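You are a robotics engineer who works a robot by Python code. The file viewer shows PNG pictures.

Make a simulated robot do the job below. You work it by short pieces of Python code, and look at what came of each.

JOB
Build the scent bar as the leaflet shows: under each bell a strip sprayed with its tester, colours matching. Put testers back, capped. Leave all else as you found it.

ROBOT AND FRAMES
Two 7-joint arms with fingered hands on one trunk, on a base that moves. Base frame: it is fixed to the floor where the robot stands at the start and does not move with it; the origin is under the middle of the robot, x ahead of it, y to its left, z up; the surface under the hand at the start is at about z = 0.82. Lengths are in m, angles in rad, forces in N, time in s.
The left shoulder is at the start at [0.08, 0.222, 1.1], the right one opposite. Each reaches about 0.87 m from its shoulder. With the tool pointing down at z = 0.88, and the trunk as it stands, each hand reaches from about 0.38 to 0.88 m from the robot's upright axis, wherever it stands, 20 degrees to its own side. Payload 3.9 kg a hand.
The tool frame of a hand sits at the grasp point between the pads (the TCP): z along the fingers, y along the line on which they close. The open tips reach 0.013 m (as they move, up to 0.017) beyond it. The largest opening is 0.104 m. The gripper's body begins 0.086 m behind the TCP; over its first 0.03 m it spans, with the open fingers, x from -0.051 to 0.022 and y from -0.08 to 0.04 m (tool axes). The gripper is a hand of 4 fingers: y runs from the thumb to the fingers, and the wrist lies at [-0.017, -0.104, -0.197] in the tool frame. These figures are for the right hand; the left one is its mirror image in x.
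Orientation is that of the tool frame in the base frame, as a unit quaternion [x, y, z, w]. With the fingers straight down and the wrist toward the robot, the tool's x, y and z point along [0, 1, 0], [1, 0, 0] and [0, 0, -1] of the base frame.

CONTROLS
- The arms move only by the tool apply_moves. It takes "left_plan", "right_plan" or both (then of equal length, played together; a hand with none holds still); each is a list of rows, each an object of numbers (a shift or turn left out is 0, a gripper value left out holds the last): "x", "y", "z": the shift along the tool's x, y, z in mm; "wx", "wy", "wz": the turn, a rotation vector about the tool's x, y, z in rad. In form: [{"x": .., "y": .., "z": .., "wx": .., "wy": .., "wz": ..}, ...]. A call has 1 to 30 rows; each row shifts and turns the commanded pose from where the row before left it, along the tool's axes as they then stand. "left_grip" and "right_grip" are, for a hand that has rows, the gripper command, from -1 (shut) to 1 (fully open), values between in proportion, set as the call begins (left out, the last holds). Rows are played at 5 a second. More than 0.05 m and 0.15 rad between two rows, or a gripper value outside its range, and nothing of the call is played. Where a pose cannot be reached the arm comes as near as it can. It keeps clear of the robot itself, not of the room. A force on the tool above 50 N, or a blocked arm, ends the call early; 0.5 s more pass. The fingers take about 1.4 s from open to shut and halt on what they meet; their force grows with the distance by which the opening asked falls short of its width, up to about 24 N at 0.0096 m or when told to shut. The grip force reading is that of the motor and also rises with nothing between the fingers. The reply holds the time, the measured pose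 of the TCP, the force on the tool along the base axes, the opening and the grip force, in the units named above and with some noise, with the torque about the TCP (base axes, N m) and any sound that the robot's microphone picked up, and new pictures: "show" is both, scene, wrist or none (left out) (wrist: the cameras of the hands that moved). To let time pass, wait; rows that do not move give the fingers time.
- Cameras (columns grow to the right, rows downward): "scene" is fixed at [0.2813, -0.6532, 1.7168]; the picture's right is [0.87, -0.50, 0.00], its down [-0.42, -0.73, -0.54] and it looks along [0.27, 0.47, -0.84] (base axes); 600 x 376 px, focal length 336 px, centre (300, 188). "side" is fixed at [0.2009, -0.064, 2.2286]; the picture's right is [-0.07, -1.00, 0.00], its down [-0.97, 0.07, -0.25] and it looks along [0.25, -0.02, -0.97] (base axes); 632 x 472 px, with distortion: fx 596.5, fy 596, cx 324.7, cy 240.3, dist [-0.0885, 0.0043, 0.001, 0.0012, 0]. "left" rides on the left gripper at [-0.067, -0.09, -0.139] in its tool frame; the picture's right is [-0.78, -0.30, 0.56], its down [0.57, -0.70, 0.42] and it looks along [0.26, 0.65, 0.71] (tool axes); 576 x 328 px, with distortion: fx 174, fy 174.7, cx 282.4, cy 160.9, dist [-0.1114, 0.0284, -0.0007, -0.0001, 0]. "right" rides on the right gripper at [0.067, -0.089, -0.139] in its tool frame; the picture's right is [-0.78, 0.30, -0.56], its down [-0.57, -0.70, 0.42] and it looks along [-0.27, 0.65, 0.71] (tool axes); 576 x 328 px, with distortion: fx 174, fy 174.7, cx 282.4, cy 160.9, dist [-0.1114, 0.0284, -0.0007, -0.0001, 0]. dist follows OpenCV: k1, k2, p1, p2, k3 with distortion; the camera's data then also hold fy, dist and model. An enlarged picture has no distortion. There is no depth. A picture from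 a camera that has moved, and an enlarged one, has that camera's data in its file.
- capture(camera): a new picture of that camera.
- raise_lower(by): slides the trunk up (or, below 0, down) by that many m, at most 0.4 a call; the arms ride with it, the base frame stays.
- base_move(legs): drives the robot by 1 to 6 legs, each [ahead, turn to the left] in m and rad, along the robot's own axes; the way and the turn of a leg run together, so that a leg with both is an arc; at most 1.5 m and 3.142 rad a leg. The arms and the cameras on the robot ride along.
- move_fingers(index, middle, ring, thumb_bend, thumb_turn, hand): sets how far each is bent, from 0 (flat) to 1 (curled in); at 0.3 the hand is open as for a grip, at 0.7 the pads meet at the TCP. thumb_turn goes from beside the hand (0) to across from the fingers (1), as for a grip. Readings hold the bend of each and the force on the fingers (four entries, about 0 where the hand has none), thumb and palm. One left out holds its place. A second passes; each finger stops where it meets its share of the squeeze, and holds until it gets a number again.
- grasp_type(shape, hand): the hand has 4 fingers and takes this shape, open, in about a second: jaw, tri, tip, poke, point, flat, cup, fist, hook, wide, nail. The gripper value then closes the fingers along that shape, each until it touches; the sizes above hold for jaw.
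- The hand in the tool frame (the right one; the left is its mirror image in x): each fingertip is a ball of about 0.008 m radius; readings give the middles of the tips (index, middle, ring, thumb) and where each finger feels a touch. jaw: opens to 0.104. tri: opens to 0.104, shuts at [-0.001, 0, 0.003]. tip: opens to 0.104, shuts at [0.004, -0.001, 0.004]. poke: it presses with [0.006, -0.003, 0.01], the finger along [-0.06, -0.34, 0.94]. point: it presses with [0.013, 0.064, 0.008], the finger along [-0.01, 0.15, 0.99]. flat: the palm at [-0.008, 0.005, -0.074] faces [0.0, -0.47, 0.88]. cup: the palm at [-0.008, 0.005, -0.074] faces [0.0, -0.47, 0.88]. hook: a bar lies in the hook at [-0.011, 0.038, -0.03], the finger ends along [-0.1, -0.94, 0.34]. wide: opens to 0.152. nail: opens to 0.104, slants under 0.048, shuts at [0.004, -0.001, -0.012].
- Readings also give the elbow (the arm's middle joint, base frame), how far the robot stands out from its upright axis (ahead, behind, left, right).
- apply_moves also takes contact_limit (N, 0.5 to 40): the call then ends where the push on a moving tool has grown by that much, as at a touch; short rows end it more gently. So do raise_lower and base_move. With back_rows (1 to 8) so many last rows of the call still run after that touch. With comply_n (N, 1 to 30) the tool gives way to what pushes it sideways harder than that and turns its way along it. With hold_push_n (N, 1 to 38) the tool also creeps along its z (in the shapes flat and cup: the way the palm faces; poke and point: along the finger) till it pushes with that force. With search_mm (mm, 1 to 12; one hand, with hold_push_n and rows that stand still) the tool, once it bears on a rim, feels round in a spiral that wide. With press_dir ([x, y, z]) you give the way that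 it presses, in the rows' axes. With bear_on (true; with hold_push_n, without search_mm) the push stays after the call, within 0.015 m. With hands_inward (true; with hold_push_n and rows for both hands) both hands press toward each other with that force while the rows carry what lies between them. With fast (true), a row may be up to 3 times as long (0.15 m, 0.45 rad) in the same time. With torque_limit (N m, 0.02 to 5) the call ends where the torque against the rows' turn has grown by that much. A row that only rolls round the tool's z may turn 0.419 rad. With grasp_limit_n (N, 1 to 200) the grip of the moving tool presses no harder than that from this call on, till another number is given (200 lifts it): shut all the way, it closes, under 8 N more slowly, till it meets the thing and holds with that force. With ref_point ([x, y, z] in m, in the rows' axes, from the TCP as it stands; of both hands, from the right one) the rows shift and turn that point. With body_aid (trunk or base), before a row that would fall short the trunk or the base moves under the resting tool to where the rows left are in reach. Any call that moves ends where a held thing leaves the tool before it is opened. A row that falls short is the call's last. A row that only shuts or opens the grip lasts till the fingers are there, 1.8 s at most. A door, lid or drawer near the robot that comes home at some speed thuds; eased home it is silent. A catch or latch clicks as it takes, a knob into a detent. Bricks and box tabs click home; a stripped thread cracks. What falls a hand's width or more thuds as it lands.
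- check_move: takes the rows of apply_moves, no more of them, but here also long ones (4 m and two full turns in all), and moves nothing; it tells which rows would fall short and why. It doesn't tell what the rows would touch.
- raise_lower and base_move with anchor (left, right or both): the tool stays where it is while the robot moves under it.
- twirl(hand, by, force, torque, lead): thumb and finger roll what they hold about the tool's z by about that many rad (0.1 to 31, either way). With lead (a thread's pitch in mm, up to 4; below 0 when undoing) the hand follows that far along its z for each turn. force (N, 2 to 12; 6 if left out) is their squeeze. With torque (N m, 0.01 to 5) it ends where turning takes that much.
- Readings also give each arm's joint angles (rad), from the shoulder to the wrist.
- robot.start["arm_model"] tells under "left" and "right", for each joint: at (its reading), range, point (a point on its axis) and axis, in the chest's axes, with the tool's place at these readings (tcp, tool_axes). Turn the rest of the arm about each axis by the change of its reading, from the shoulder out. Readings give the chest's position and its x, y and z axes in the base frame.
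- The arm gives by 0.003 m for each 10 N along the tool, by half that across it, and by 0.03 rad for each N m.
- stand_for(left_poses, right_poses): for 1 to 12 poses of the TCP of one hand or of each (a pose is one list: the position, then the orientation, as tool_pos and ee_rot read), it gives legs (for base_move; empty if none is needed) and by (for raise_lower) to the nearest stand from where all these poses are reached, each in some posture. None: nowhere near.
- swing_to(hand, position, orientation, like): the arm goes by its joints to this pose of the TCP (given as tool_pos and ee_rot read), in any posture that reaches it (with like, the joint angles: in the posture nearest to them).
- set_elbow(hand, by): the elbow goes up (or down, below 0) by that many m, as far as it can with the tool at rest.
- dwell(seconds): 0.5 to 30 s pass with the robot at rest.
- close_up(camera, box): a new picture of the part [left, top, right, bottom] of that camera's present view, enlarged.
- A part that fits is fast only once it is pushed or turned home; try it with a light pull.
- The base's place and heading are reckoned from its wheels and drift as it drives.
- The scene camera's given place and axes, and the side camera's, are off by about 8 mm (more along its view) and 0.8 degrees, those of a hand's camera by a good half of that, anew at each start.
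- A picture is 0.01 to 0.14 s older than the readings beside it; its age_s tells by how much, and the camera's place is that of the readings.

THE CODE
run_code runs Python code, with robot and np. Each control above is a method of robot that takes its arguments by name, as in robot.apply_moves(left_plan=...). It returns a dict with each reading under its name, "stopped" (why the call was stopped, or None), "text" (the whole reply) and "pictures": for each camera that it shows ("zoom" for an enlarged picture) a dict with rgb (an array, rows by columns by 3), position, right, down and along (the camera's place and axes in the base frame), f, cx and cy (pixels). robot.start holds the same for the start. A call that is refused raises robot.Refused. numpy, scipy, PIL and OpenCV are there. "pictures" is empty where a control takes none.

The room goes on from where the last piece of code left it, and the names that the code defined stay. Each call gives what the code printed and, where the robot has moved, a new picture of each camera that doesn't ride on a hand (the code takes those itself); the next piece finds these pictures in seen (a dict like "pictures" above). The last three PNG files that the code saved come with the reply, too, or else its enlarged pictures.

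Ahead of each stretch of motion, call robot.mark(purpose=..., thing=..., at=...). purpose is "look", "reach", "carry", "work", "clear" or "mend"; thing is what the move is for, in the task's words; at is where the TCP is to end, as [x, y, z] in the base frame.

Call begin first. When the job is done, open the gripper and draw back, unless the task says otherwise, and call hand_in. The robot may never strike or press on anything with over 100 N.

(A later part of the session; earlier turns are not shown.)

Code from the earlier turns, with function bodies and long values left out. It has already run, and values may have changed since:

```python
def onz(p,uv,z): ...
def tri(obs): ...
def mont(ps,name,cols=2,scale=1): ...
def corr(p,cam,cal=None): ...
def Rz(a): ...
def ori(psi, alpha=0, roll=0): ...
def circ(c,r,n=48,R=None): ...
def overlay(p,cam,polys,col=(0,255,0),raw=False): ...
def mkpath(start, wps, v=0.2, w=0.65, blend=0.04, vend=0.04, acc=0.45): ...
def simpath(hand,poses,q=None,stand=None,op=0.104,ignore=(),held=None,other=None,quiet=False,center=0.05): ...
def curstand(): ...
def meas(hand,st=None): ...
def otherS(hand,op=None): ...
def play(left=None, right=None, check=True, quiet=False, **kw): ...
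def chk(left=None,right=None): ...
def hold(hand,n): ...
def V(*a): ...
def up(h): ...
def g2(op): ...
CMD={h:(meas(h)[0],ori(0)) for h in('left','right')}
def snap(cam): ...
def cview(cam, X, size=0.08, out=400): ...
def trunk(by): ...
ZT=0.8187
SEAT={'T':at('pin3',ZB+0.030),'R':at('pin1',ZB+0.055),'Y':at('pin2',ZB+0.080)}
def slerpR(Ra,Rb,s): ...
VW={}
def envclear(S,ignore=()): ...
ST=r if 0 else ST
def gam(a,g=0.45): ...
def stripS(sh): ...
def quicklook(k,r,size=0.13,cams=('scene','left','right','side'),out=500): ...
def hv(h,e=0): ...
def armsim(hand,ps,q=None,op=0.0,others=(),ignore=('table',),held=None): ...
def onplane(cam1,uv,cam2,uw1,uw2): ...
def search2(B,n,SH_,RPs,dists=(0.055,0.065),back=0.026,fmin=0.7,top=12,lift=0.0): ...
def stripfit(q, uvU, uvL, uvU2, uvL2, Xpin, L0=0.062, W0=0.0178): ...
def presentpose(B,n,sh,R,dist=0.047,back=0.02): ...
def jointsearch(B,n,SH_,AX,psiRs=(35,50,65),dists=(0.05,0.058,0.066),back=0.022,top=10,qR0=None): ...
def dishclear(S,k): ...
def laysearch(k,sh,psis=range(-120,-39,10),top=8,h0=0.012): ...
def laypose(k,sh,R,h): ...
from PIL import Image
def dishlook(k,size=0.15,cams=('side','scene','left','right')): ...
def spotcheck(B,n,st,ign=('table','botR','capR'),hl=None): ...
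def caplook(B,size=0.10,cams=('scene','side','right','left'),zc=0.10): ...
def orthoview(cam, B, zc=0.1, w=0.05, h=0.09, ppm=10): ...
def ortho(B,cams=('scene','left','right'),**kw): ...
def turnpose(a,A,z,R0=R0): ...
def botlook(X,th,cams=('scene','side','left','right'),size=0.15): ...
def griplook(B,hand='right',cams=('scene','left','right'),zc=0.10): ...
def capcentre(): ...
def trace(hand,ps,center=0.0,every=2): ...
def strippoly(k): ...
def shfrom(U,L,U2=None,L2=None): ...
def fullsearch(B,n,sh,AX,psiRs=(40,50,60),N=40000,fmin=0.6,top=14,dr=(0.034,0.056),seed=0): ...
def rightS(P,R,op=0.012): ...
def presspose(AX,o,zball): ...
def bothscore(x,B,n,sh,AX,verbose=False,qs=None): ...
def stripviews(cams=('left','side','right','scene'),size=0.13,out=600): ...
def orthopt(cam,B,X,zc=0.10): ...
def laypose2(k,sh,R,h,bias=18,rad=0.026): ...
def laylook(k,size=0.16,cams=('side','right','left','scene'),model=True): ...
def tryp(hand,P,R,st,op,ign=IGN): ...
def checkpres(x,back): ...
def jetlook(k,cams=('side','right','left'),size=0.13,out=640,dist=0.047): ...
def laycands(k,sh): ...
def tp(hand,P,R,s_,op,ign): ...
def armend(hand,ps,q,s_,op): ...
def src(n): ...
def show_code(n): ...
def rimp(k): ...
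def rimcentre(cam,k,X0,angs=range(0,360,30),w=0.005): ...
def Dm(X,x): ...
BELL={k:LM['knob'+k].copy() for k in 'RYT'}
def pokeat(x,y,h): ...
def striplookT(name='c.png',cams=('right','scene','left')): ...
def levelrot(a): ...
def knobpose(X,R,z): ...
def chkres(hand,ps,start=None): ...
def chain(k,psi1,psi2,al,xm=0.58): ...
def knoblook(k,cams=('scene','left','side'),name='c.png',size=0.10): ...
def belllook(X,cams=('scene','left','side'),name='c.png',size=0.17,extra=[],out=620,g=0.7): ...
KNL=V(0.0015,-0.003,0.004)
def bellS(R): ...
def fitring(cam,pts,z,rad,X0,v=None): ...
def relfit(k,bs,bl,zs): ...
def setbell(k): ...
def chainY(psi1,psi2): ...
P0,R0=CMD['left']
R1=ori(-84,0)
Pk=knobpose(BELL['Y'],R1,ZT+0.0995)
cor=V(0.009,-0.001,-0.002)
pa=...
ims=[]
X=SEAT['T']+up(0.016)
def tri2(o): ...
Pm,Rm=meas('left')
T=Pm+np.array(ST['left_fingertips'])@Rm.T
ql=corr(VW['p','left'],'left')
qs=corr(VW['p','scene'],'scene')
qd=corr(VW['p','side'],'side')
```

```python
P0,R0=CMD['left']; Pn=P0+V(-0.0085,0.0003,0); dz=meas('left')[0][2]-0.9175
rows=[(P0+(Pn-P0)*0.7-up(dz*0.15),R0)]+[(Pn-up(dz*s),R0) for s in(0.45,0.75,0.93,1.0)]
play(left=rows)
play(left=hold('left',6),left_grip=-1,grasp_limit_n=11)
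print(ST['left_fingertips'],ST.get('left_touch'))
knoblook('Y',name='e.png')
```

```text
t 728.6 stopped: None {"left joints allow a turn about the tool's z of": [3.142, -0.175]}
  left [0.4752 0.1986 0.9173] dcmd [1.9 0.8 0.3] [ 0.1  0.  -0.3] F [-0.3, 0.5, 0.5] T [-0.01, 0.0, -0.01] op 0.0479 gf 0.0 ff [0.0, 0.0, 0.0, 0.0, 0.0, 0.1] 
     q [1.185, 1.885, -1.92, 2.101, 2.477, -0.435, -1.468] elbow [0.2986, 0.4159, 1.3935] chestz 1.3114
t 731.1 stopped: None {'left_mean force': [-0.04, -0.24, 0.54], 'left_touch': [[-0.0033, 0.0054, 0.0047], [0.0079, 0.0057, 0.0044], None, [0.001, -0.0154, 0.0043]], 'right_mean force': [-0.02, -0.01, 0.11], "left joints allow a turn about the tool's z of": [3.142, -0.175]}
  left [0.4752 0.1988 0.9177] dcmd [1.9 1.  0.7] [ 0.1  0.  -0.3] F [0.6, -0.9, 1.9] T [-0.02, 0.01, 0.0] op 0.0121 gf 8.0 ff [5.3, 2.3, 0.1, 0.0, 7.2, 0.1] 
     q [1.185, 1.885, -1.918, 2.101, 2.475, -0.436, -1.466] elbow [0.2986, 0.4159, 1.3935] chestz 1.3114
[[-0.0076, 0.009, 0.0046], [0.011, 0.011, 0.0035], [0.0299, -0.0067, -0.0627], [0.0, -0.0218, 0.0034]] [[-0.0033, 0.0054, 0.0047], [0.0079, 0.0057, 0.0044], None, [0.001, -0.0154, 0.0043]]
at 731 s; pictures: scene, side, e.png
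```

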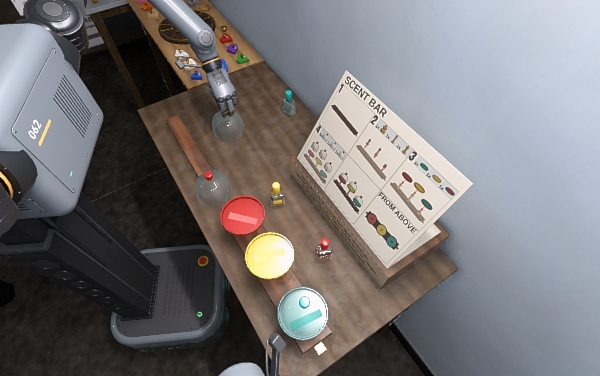

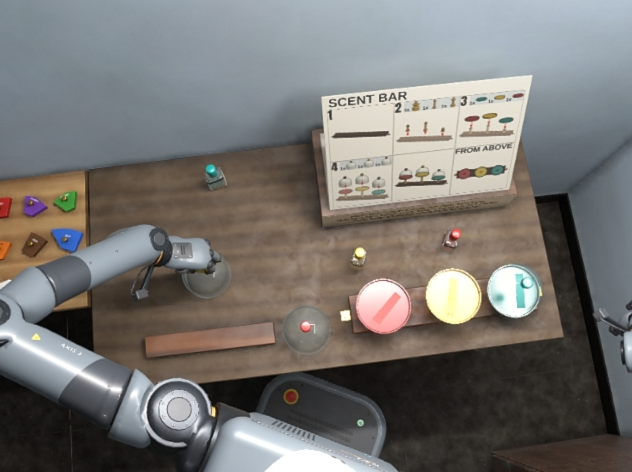

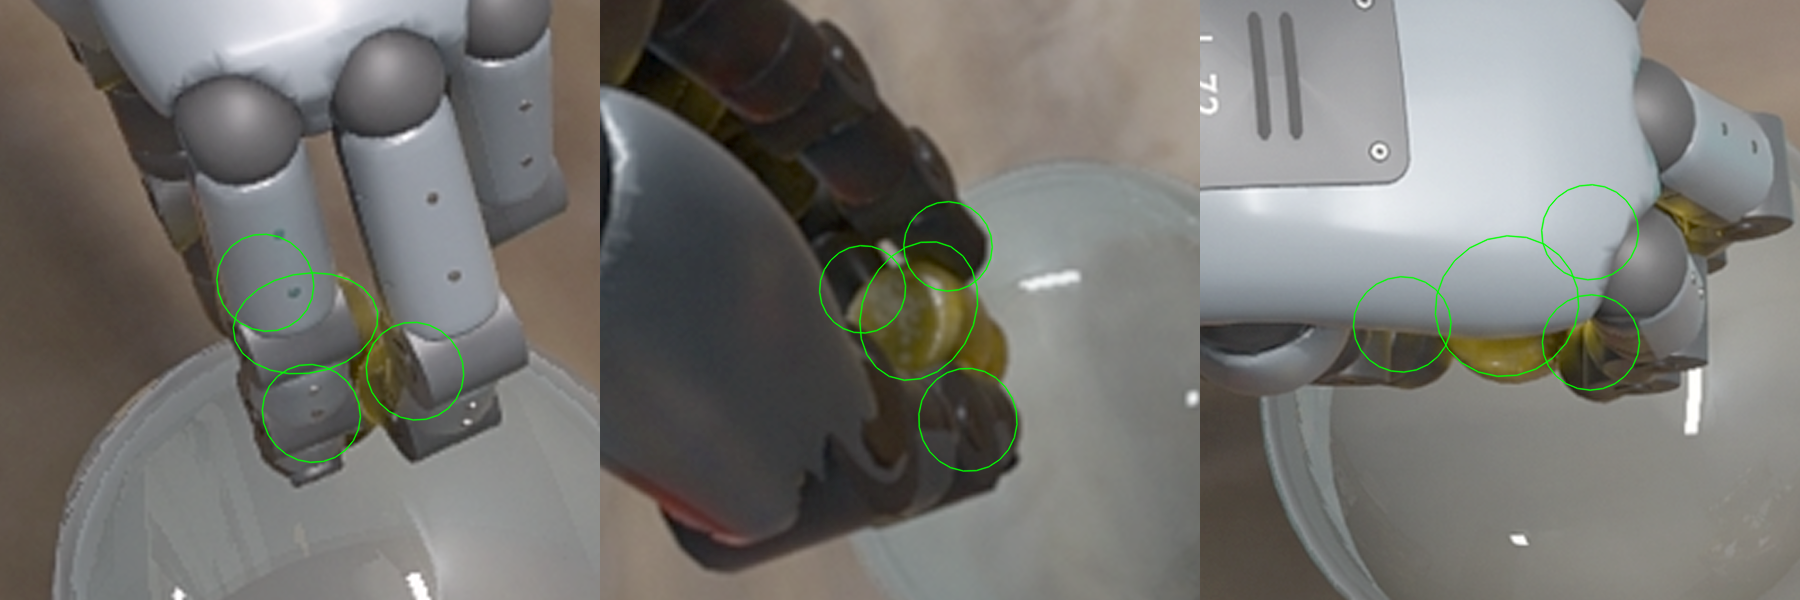

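```python
ims=[]
for k in 'YR':
    for cam in('side','scene'):
        snap(cam); X=SEAT[k]+up(0.016); v=cview(cam,X,0.14,640); VW['s',k,cam]=v; w_=dict(v); w_['rgb']=gam(v['rgb'],1.3)
        ims.append(overlay(w_,cam,[circ(X,0.05,48),circ(X+up(0.01),0.0591,48)],col=(0,0,255)))
mont(ims,'f.png',2,1)
P0,R1=CMD['left']; R2=Rz(np.radians(6))@R1; KNL=V(0.0015,-0.004,0.004)
Pd=knobpose(SEAT['Y'],R2,SEAT['Y'][2]+0.016+0.102)
pb=mkpath(CMD['left'],[(P0+up(0.028),R1),(V(0.54,0.10,1.0),R1),(V(0.525,-0.06,1.062),slerpR(R1,R2,0.4)),(V(0.45,-0.23,1.088),slerpR(R1,R2,0.8)),(Pd+up(0.052),R2),(Pd+up(0.021),R2)],v=0.2,w=0.5,blend=0.03,vend=0.025,acc=0.3)
BS=bellS(R1); simpath('left',pb,op=0.03,held=BS,ignore=('table','bellY','knobY'),other=otherS('left')); chk(left=pb+[(Pd,R2)])
print([(i,round(envclear((P+BS[0]@R.T,BS[1]),('table','bellY','knobY'))[0],3)) for i,(P,R) in enumerate(pb)])
```

```text
left rows 21 ikerr 0.000 margin 0.25 self 0.116 dq 0.21 elbowz 1.29 [(12, 'dishY', 20, 'held'), (27, 'postL', 20, 'held')] q [ 1.38  0.52 -1.45  1.86  0.91 -0.93  0.87]
check: every row is in reach
[(0, np.float64(0.071)), (1, np.float64(0.074)), (2, np.float64(0.092)), (3, np.float64(0.114)), (4, np.float64(0.105)), (5, np.float64(0.105)), (6, np.float64(0.075)), (7, np.float64(0.053)), (8, np.float64(0.051)), (9, np.float64(0.049)), (10, np.float64(0.05)), (11, np.float64(0.055)), (12, np.float64(0.06)), (13, np.float64(0.062)), (14, np.float64(0.044)), (15, np.float64(0.043)), (16, np.float64(0.043)), (17, np.float64(0.043)), (18, np.float64(0.035)), (19, np.float64(0.02)), (20, np.float64(0.012))]
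at 731 s; pictures: scene, side, f.png
```

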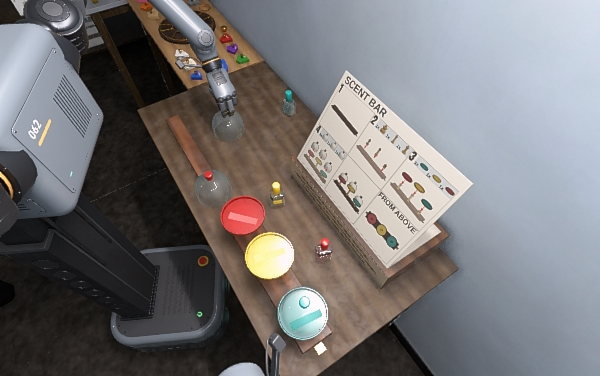

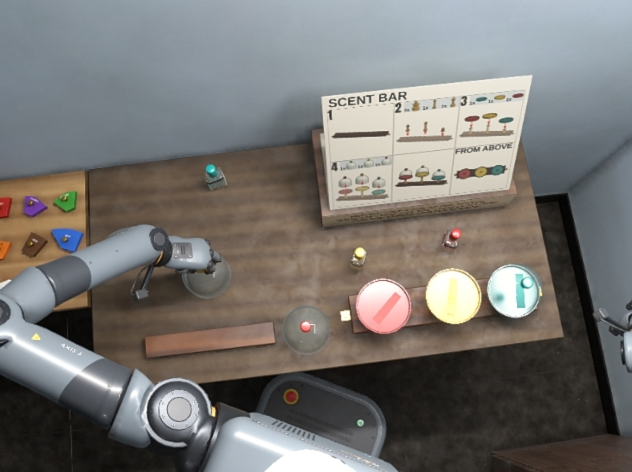

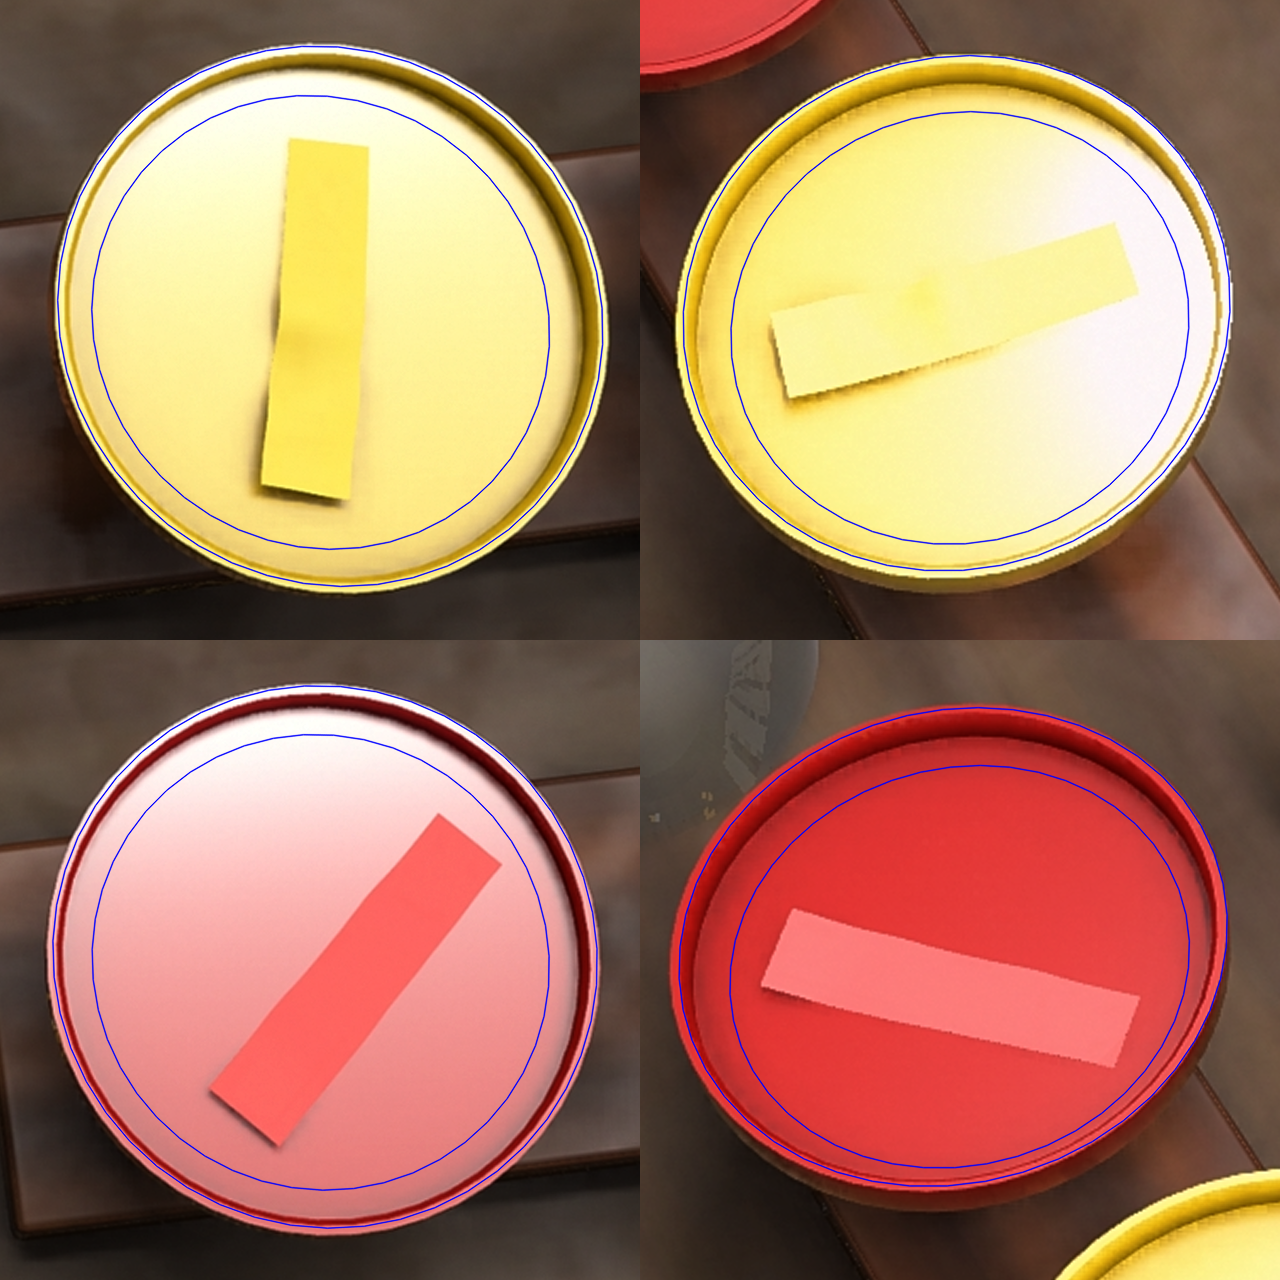

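```python
robot.mark(purpose='carry',thing='yellow bell',at=Pd.round(4).tolist())
play(left=[(P0+up(0.003),R1)]+pb)
print(ST['left_fingertips'],ST.get('left_touch'))
def plain(k,name,cams=('scene','left'),h=0.032,size=0.15,out=950,g=1.0):
    X=SEAT[k]+up(h); ims=[]
    for cam in cams:
        snap(cam); v=cview(cam,X,size,out); VW['p',cam]=v; ims.append(gam(v['rgb'],g))
    mont(ims,name,len(cams),1)
plain('Y','g.png')
```

```text
t 735.9 stopped: None {'left_touch': [[-0.0042, 0.0048, 0.0055], [0.008, 0.0071, 0.005], None, [0.0015, -0.0146, 0.0039]], "left joints allow a turn about the tool's z of": [0.349, -2.269]}
  left [ 0.3774 -0.3541  1.0573] dcmd [-0.1  0.4  0.3] [-0.   0.1 -0.5] F [0.3, -0.2, -0.5] T [-0.02, -0.03, 0.02] op 0.0117 gf 11.0 ff [6.1, 4.4, 0.0, 0.0, 9.3, 0.0] 
     q [1.639, 0.545, -1.693, 1.869, 0.984, -0.71, 1.042] elbow [0.4483, 0.0786, 1.361] chestz 1.3118
[[-0.0078, 0.0097, 0.0041], [0.011, 0.011, 0.0035], [0.0298, -0.0041, -0.0639], [0.0011, -0.0211, 0.0032]] [[-0.0042, 0.0048, 0.0055], [0.008, 0.0071, 0.005], None, [0.0015, -0.0146, 0.0039]]
at 736 s; pictures: scene, side, g.png
```

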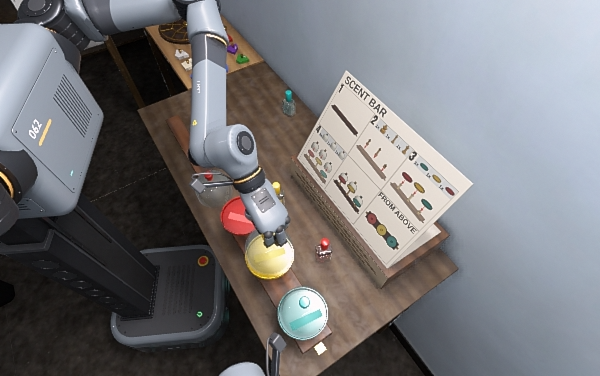

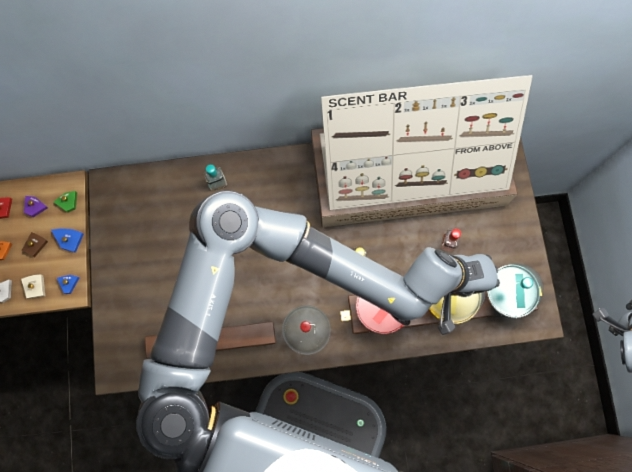

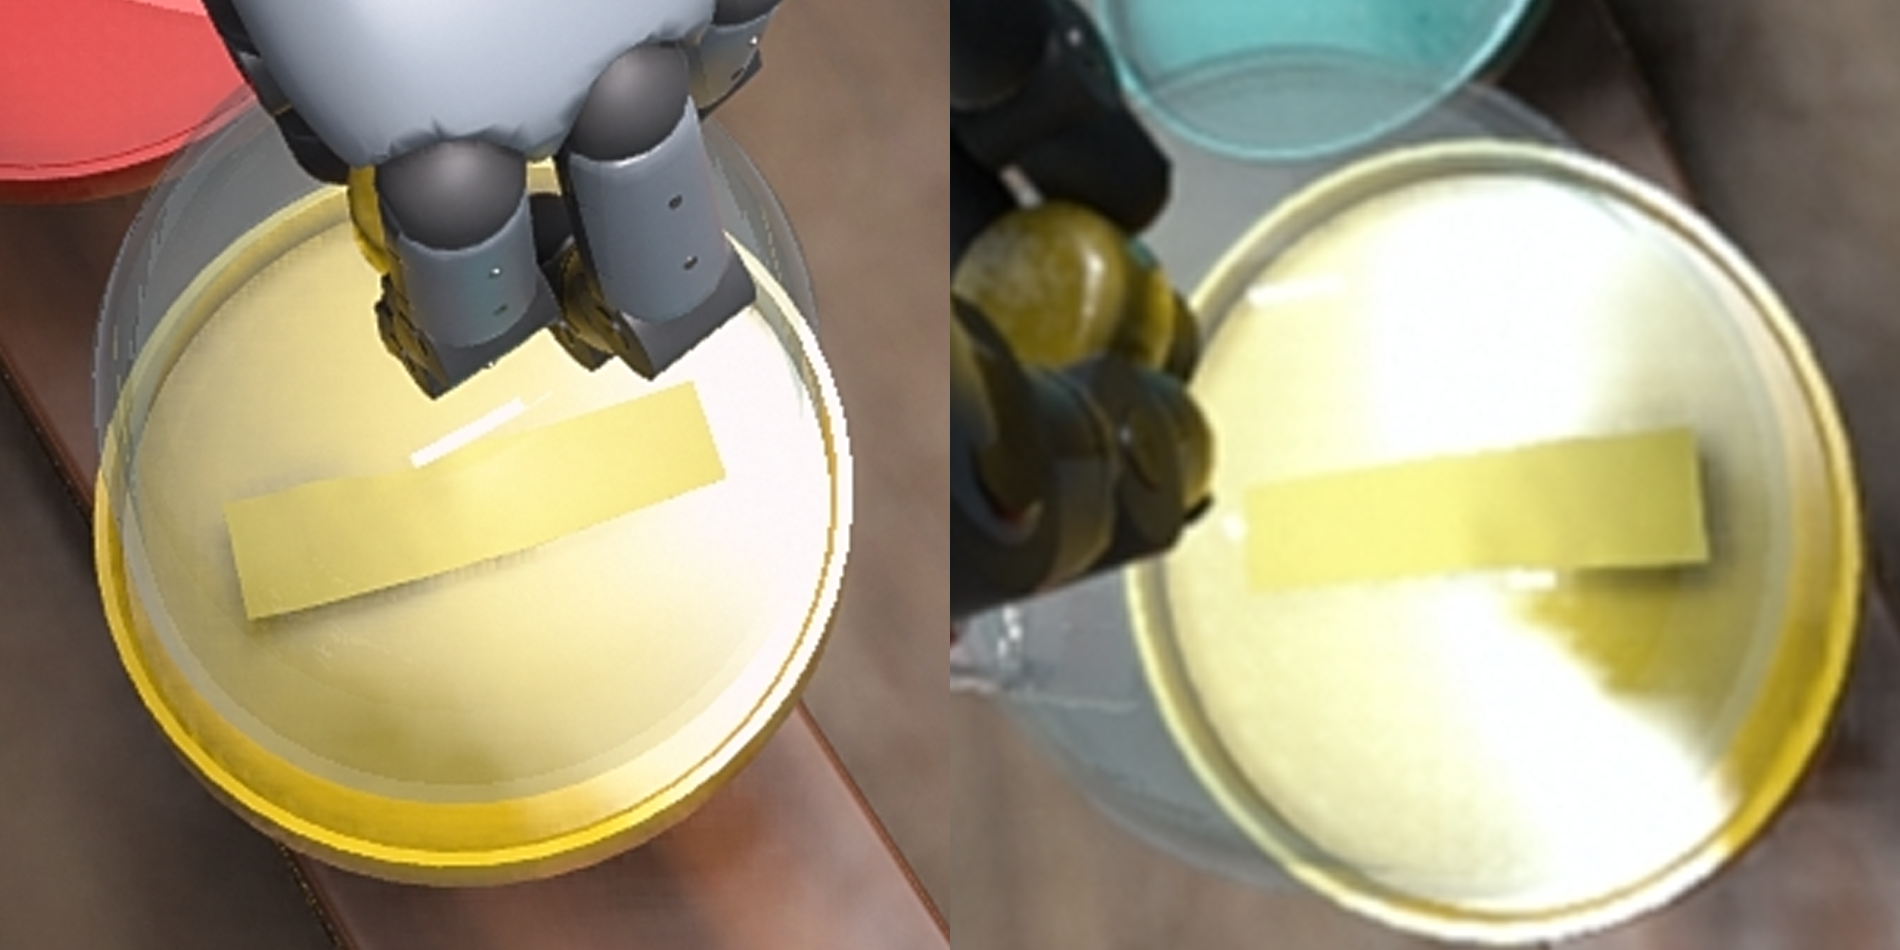

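```python
bs=[(124,560),(160,660),(230,735),(330,785),(450,803),(560,790),(650,752)]
bl=[(838,480),(836,570),(822,660),(795,730),(770,772),(812,360),(765,275)]
_s=dict(VW); relfit('Y',bs,bl,(0.017,0.021,0.025))
Image.fromarray(VW['p','scene']['rgb'][400:,:]).save('h.png')
```

```text
dish left [-0.   3.1] (34, np.float64(0.00025436025567581247)) scene [-0.7 -0.2] (32, np.float64(6.678598913081174e-05))
0.017 scene [-1.2  1.3] [-0.1  0.6  0.2 -0.4 -0.7  0.1  0.7] left [0.4 1.7] [-0.8 -1.1 -0.2  0.5  0.9  0.2  0.9]
0.021 scene [-1.4 -0.1] [-0.2  0.6  0.3 -0.4 -0.6  0.   0.6] left [-0.1  2.5] [-0.7 -1.  -0.2  0.4  0.8  0.2  0.8]
0.025 scene [-1.6 -1.5] [-0.3  0.5  0.3 -0.3 -0.6  0.   0.5] left [-0.6  3.3] [-0.6 -0.9 -0.1  0.4  0.7  0.2  0.7]
at 736 s; pictures: h.png
```

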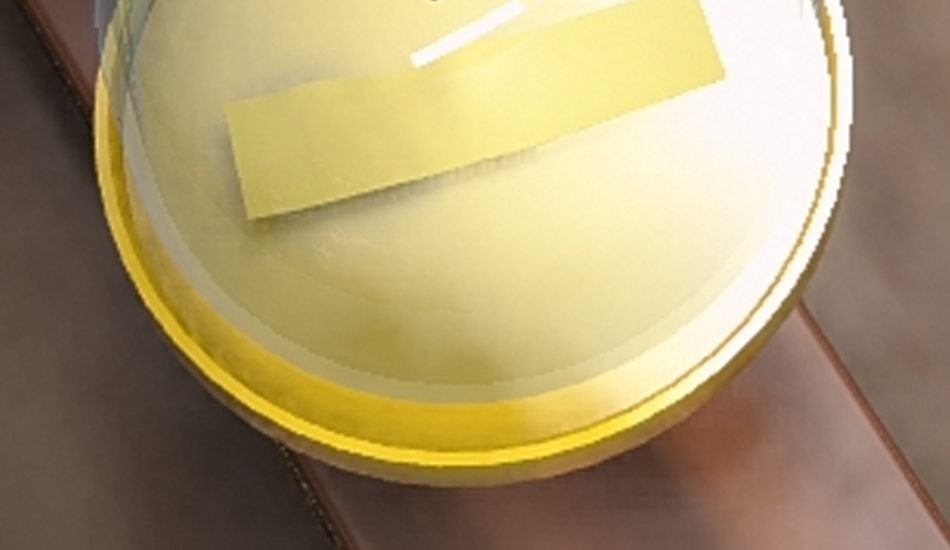

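```python
P0,R0=CMD['left']; Pn=P0+V(0.0002,0.0003,0); z0=meas('left')[0][2]
play(left=[(Pn-up(h),R0) for h in(0.004,0.008,0.012,0.0155,0.018,0.020,0.0215,0.023,0.0245,0.026)],contact_limit=3.5)
if ST['stopped']: CMD['left']=meas('left')
print('went down',z0-meas('left')[0][2])
plain('Y','c.png',h=0.026)
```

```text
t 738.3 stopped: stopped in row 9 (left hand): the force on the tool changed by as much as was asked; the commanded pose now lies on the row's line, as far along as the tool got {'left_touch': [[-0.0039, 0.0053, 0.0055], [0.0086, 0.0068, 0.0037], None, [0.0027, -0.015, 0.0025]], "left joints allow a turn about the tool's z of": [0.349, -2.269], 'stopped in row 9 (left hand)': "the force on the tool changed by as much as was asked; the commanded pose now lies on the row's line, as far along as the tool got"}
  left [ 0.3756 -0.353   1.0363] dcmd [-2.1  1.2  5.3] [-0.   0.1 -0.5] F [-0.3, -0.6, -0.8] T [-0.07, -0.02, 0.03] op 0.0123 gf 10.9 ff [7.3, 3.9, 0.1, 0.0, 9.6, 0.0] 
     q [1.593, 0.527, -1.707, 1.852, 0.923, -0.703, 1.061] elbow [0.4503, 0.0778, 1.3474] chestz 1.3117
went down 0.020999999999999908
at 738 s; pictures: scene, side, c.png
```

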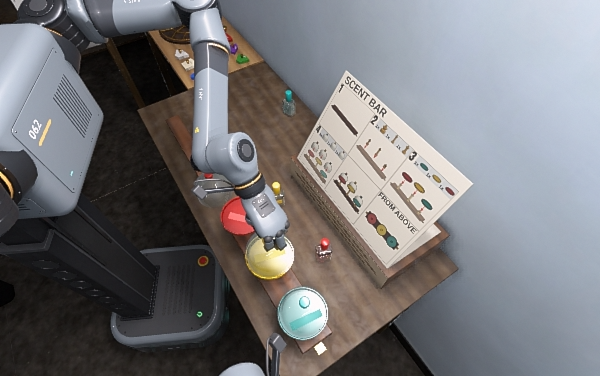

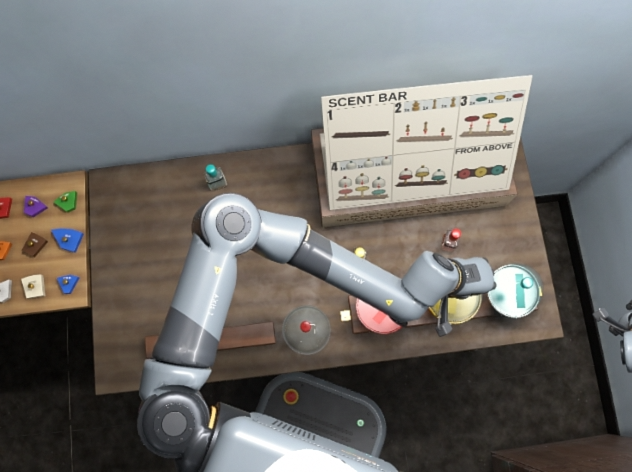

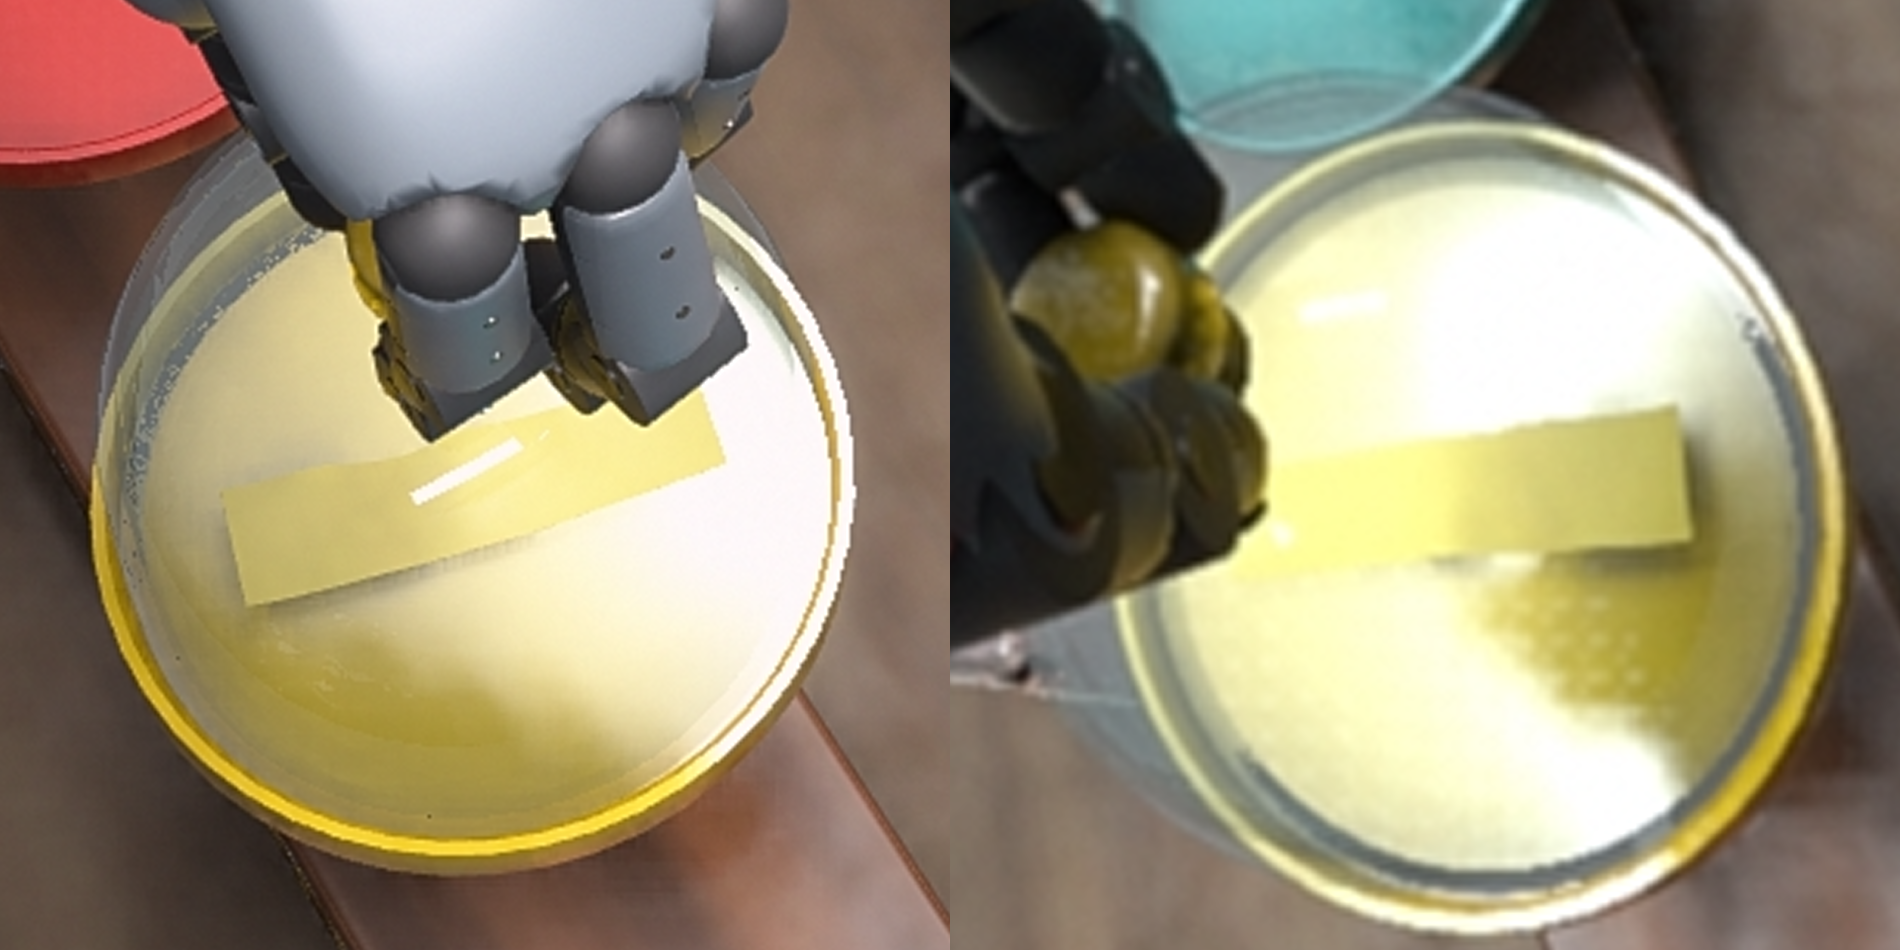

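```python
setbell('Y'); P0,R0=CMD['left']
def chainR(psi1,psi2,al,ro,via):
    R1=ori(psi1,al,ro); R2=ori(psi2,al,ro); Pk=knobpose(BELL['R'],R1,ZT+0.0995); Pd=knobpose(SEAT['R'],R2,SEAT['R'][2]+0.016+0.101)
    pa=mkpath(CMD['left'],[(P0+up(0.04),R0),(V(0.385,-0.24,1.072),slerpR(R0,R1,0.3)),(V(0.375,-0.11,1.0),slerpR(R0,R1,0.8)),(Pk+V(0.004,-0.008,0.045),R1),(Pk+up(0.026),R1)],v=0.2,w=0.6,blend=0.03)
    pb=mkpath((Pk,R1),[(Pk+up(0.02),R1)]+[(V(*p),slerpR(R1,R2,s)) for p,s in via]+[(Pd+up(0.035),R2),(Pd+up(0.021),R2)],v=0.14,w=0.5,blend=0.02,vend=0.025,acc=0.3)
    return pa,pb,Pk,Pd,R1,R2
vias={'a':[((0.40,-0.045,0.985),0.3),((0.41,-0.075,1.04),0.6),((0.385,-0.15,1.05),0.9)],'b':[((0.43,-0.04,0.975),0.3),((0.445,-0.07,1.04),0.6),((0.40,-0.15,1.05),0.9)]}
for nm,via in vias.items():
  for psi1,psi2,al,ro in((-100,-90,0,0),(-110,-95,0,0),(-90,-80,0,0),(-100,-90,0,-12),(-100,-90,0,12)):
    pa,pb,Pk,Pd,R1,R2=chainR(psi1,psi2,al,ro,via); c=chkres('left',pa+[(Pk,R1)]+pb+[(Pd,R2)]); print(nm,psi1,psi2,al,ro,c['text'][:140].replace('\n',' '))
    o=simpath('left',pa+[(Pk,R1)],op=0.048,ignore=('knobR','bellR','knobY','bellY')); simpath('left',pb,q=o[0],op=0.03,held=bellS(R1),ignore=('table','bellR','knobR'))
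```

```text
a -100 -90 0 0 every row is in reach left fingertips at the last pose, as now bent (base frame): [[0.36, -0.214, 1.006], [0.379, -0.217, 1.006], [0.398, -0
left rows 14 ikerr 0.000 margin 0.03 self 0.077 dq 0.41 elbowz 1.33 [] q [ 1.24  1.38 -2.19  2.4   0.14 -0.25  0.76]
left rows 14 ikerr 0.000 margin 0.03 self 0.077 dq 0.17 elbowz 1.34 [(11, 'dishR', 13, 'held'), (24, 'postM', 13, 'held'), (24, 'rail', 0, 'held')] q [ 1.47  1.01 -1.76  2.31  0.82 -0.6   0.81]
a -110 -95 0 0 every row is in reach left fingertips at the last pose, as now bent (base frame): [[0.359, -0.213, 1.006], [0.378, -0.217, 1.006], [0.398, -
left rows 14 ikerr 0.000 margin 0.03 self 0.094 dq 0.35 elbowz 1.35 [] q [ 1.37  1.34 -2.26  2.41  0.51 -0.19  0.35]
left rows 14 ikerr 0.000 margin 0.04 self 0.094 dq 0.34 elbowz 1.36 [(11, 'dishR', 13, 'held'), (24, 'postM', 13, 'held'), (24, 'rail', 0, 'held')] q [ 1.49  1.01 -1.76  2.3   0.93 -0.56  0.66]
a -90 -80 0 0 every row is in reach left fingertips at the last pose, as now bent (base frame): [[0.362, -0.215, 1.006], [0.382, -0.215, 1.006], [0.397, -
left rows 14 ikerr 0.000 margin 0.03 self 0.062 dq 0.37 elbowz 1.33 [] q [ 1.18  1.39 -2.17  2.39 -0.13 -0.34  1.12]
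left rows 14 ikerr 0.000 margin 0.03 self 0.062 dq 0.17 elbowz 1.33 [(11, 'dishR', 13, 'held'), (24, 'postM', 13, 'held'), (24, 'rail', 0, 'held')] q [ 1.55  0.99 -1.87  2.33  0.63 -0.65  1.16]
a -100 -90 0 -12 every row is in reach left fingertips at the last pose, as now bent (base frame): [[0.36, -0.214, 1.008], [0.379, -0.216, 1.004], [0.411, -0
left rows 14 ikerr 0.000 margin 0.03 self 0.108 dq 0.20 elbowz 1.33 [] q [ 1.19  1.38 -1.94  2.41  1.22 -0.31 -0.04]
left rows 14 ikerr 0.000 margin 0.06 self 0.108 dq 0.18 elbowz 1.31 [(11, 'dishR', 13, 'held'), (24, 'postM', 13, 'held'), (24, 'rail', 0, 'held')] q [ 1.27  1.03 -1.51  2.24  1.26 -0.63  0.46]
a -100 -90 0 12 every row is in reach left fingertips at the last pose, as now bent (base frame): [[0.36, -0.214, 1.004], [0.379, -0.217, 1.008], [0.383, -0
left rows 14 ikerr 0.000 margin 0.03 self 0.049 dq 0.34 elbowz 1.33 [] q [ 1.22  1.36 -2.25  2.39 -0.39 -0.41  1.1 ]
left rows 14 ikerr 0.000 margin 0.03 self 0.049 dq 0.24 elbowz 1.33 [(11, 'dishR', 13, 'held'), (24, 'postM', 13, 'held'), (24, 'rail', 0, 'held')] q [ 1.67  0.93 -1.99  2.35  0.45 -0.68  1.14]
b -100 -90 0 0 every row is in reach left fingertips at the last pose, as now bent (base frame): [[0.36, -0.214, 1.006], [0.379, -0.216, 1.006], [0.398, -0
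left rows 14 ikerr 0.000 margin 0.03 self 0.077 dq 0.41 elbowz 1.33 [] q [ 1.24  1.38 -2.19  2.4   0.14 -0.25  0.76]
left rows 16 ikerr 0.000 margin 0.03 self 0.077 dq 0.33 elbowz 1.34 [(11, 'dishR', 15, 'held'), (24, 'postM', 15, 'held'), (24, 'rail', 0, 'held'), (32, 'capY', 9, 'held')] q [ 1.47  1.01 -1.76  2.31  0.82 -0.61  0.81]
b -110 -95 0 0 every row is in reach left fingertips at the last pose, as now bent (base frame): [[0.359, -0.213, 1.006], [0.378, -0.217, 1.006], [0.398, -
left rows 14 ikerr 0.000 margin 0.03 self 0.094 dq 0.35 elbowz 1.35 [] q [ 1.37  1.34 -2.26  2.41  0.51 -0.19  0.35]
left rows 16 ikerr 0.000 margin 0.04 self 0.094 dq 0.71 elbowz 1.34 [(11, 'dishR', 15, 'held'), (24, 'postM', 15, 'held'), (24, 'rail', 0, 'held'), (32, 'capY', 9, 'held')] q [ 1.42  1.02 -1.69  2.3   0.95 -0.6   0.61]
b -90 -80 0 0 every row is in reach left fingertips at the last pose, as now bent (base frame): [[0.362, -0.215, 1.006], [0.382, -0.215, 1.006], [0.397, -
left rows 14 ikerr 0.000 margin 0.03 self 0.062 dq 0.37 elbowz 1.33 [] q [ 1.18  1.39 -2.17  2.39 -0.13 -0.34  1.12]
left rows 16 ikerr 0.000 margin 0.06 self 0.062 dq 0.16 elbowz 1.33 [(11, 'dishR', 15, 'held'), (24, 'postM', 15, 'held'), (24, 'rail', 0, 'held'), (33, 'capY', 9, 'held')] q [ 1.41  1.   -1.73  2.34  0.67 -0.74  1.04]
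b -100 -90 0 -12 every row is in reach left fingertips at the last pose, as now bent (base frame): [[0.36, -0.213, 1.008], [0.379, -0.216, 1.004], [0.411, -0
left rows 14 ikerr 0.000 margin 0.03 self 0.108 dq 0.20 elbowz 1.33 [] q [ 1.19  1.38 -1.94  2.41  1.22 -0.31 -0.04]
left rows 16 ikerr 0.000 margin 0.07 self 0.108 dq 0.20 elbowz 1.31 [(11, 'dishR', 15, 'held'), (24, 'postM', 15, 'held'), (24, 'rail', 0, 'held'), (32, 'capY', 9, 'held')] q [ 1.26  1.02 -1.49  2.24  1.26 -0.64  0.45]
b -100 -90 0 12 every row is in reach left fingertips at the last pose, as now bent (base frame): [[0.36, -0.214, 1.004], [0.379, -0.216, 1.008], [0.383, -0
left rows 14 ikerr 0.000 margin 0.03 self 0.049 dq 0.34 elbowz 1.33 [] q [ 1.22  1.36 -2.25  2.39 -0.39 -0.41  1.1 ]
left rows 16 ikerr 0.000 margin 0.03 self 0.049 dq 0.16 elbowz 1.33 [(11, 'dishR', 15, 'held'), (24, 'postM', 15, 'held'), (24, 'rail', 0, 'held'), (32, 'capY', 9, 'held')] q [ 1.43  0.96 -1.77  2.36  0.53 -0.81  0.92]
at 738 s; pictures: scene, side
```

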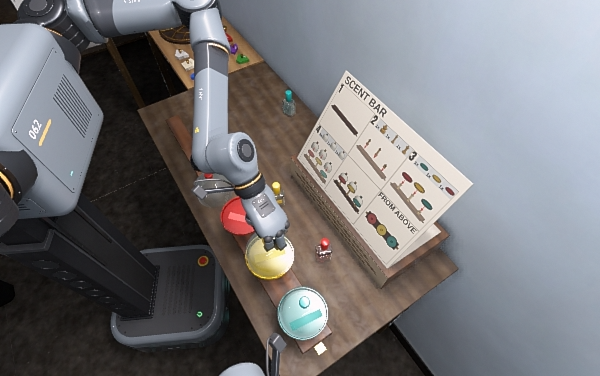

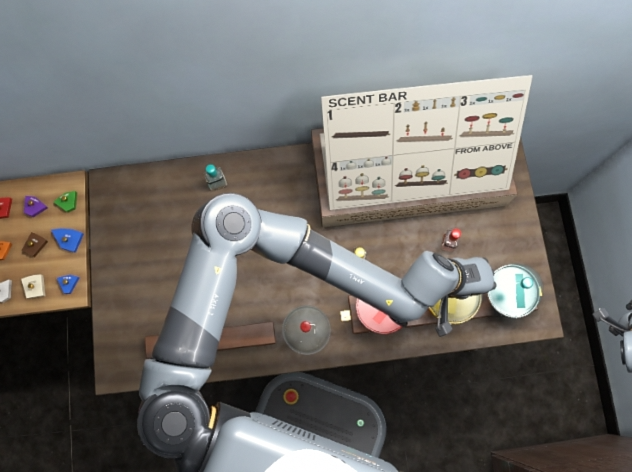

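```python
robot.mark(purpose='clear',thing='yellow bell',at=(P0+up(0.05)).round(4).tolist())
play(left=hold('left',3),left_grip=g2(0.048))
trunk(0.05)
P0,R0=CMD['left']; print(CMD['left'][0],meas('left')[0],curstand())
def chainR(psi1,psi2,al,ro,via):
    R1=ori(psi1,al,ro); R2=ori(psi2,al,ro); Pk=knobpose(BELL['R'],R1,ZT+0.0995); Pd=knobpose(SEAT['R'],R2,SEAT['R'][2]+0.016+0.101)
    pa=mkpath(CMD['left'],[(V(0.385,-0.24,1.075),slerpR(R0,R1,0.3)),(V(0.375,-0.11,1.0),slerpR(R0,R1,0.8)),(Pk+V(0.004,-0.008,0.045),R1),(Pk+up(0.026),R1)],v=0.2,w=0.6,blend=0.03)
    pb=mkpath((Pk,R1),[(Pk+up(0.02),R1)]+[(V(*p),slerpR(R1,R2,s)) for p,s in via]+[(Pd+up(0.035),R2),(Pd+up(0.021),R2)],v=0.14,w=0.5,blend=0.02,vend=0.025,acc=0.3)
    return pa,pb,Pk,Pd,R1,R2
for psi1,psi2,al,ro in((-98,-90,0,0),(-98,-90,0,-6)):
    pa,pb,Pk,Pd,R1,R2=chainR(psi1,psi2,al,ro,vias['a']); c=chkres('left',pa+[(Pk,R1)]+pb+[(Pd,R2)]); print(psi1,psi2,al,ro,c['text'][:100].replace('\n',' '))
    o=simpath('left',pa+[(Pk,R1)],op=0.048,ignore=('knobR','bellR')); simpath('left',pb,q=o[0],op=0.048,held=bellS(R1),ignore=('table','bellR','knobR'))
plain('Y','d.png',h=0.04,size=0.17)
```

```text
t 740.3 stopped: None {'left_mean force': [-0.27, -0.04, -0.03], 'right_mean force': [-0.11, -0.09, 0.04], "left joints allow a turn about the tool's z of": [0.349, -2.269]}
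  left [ 0.3758 -0.3527  1.0361] dcmd [ 0.2  0.3 -0.2] [ 0.  -0.1  0. ] F [0.6, 0.5, 0.7] T [0.01, -0.01, -0.03] op 0.0471 gf 0.1 ff [0.1, 0.1, 0.0, 0.0, 0.1, 0.0] 
     q [1.593, 0.527, -1.709, 1.852, 0.923, -0.703, 1.059] elbow [0.4495, 0.0786, 1.3447] chestz 1.3117
t 741.5 stopped: None 
  left [ 0.3767 -0.3537  1.0864] dcmd [ 1.1 -0.7  0.1] [0. 0. 0.] F [0.2, 0.3, -0.1] T [-0.02, -0.02, 0.0] op 0.0471 gf 0.1 ff [0.0, 0.1, 0.1, 0.1, 0.0, 0.0] 
     q [1.59, 0.529, -1.702, 1.852, 0.927, -0.709, 1.054] elbow [0.4476, 0.0801, 1.3953] chestz 1.3614
  right [ 0.3012 -0.6917  1.0484] dcmd [ 1.2 -1.7 -1.6] [-0.2 -0.1  0.1] F [0.0, -0.6, -0.2] T [0.01, -0.03, -0.02] op 0.0444 gf 0.1 ff [0.0, 0.0, 0.0, 0.1, 0.1, 0.1] 
     q [1.538, 1.662, -2.072, 1.518, -1.827, 0.515, -2.169] elbow [-0.0357, -0.5164, 1.447] chestz 1.3614
[ 0.3756 -0.353   1.0863] [ 0.3767 -0.3537  1.0864] (0.0003, -0.0012, np.float64(-0.41228446888832343), 1.3614)
-98 -90 0 0 every row is in reach left fingertips at the last pose, as now bent (base frame): [[0.357, -0.235, 1
left rows 13 ikerr 0.000 margin 0.09 self 0.073 dq 0.12 elbowz 1.31 [(34, 'knobY', 1, 'hand')] q [ 0.78  1.32 -1.8   2.31  0.29 -0.34  0.48]
left rows 14 ikerr 0.000 margin 0.09 self 0.073 dq 0.16 elbowz 1.31 [(11, 'dishR', 13, 'held'), (24, 'postM', 13, 'held'), (24, 'rail', 0, 'held')] q [ 1.1   0.94 -1.55  2.24  0.73 -0.73  0.64]
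-98 -90 0 -6 every row is in reach left fingertips at the last pose, as now bent (base frame): [[0.357, -0.235, 1
left rows 13 ikerr 0.000 margin 0.11 self 0.088 dq 0.12 elbowz 1.32 [(34, 'knobY', 1, 'hand')] q [ 0.88  1.31 -1.83  2.3   0.62 -0.3   0.3 ]
left rows 14 ikerr 0.000 margin 0.13 self 0.088 dq 0.19 elbowz 1.31 [(11, 'dishR', 13, 'held'), (24, 'postM', 13, 'held'), (24, 'rail', 0, 'held')] q [ 1.11  0.95 -1.52  2.21  0.92 -0.67  0.55]
at 741 s; pictures: scene, side, d.png
```

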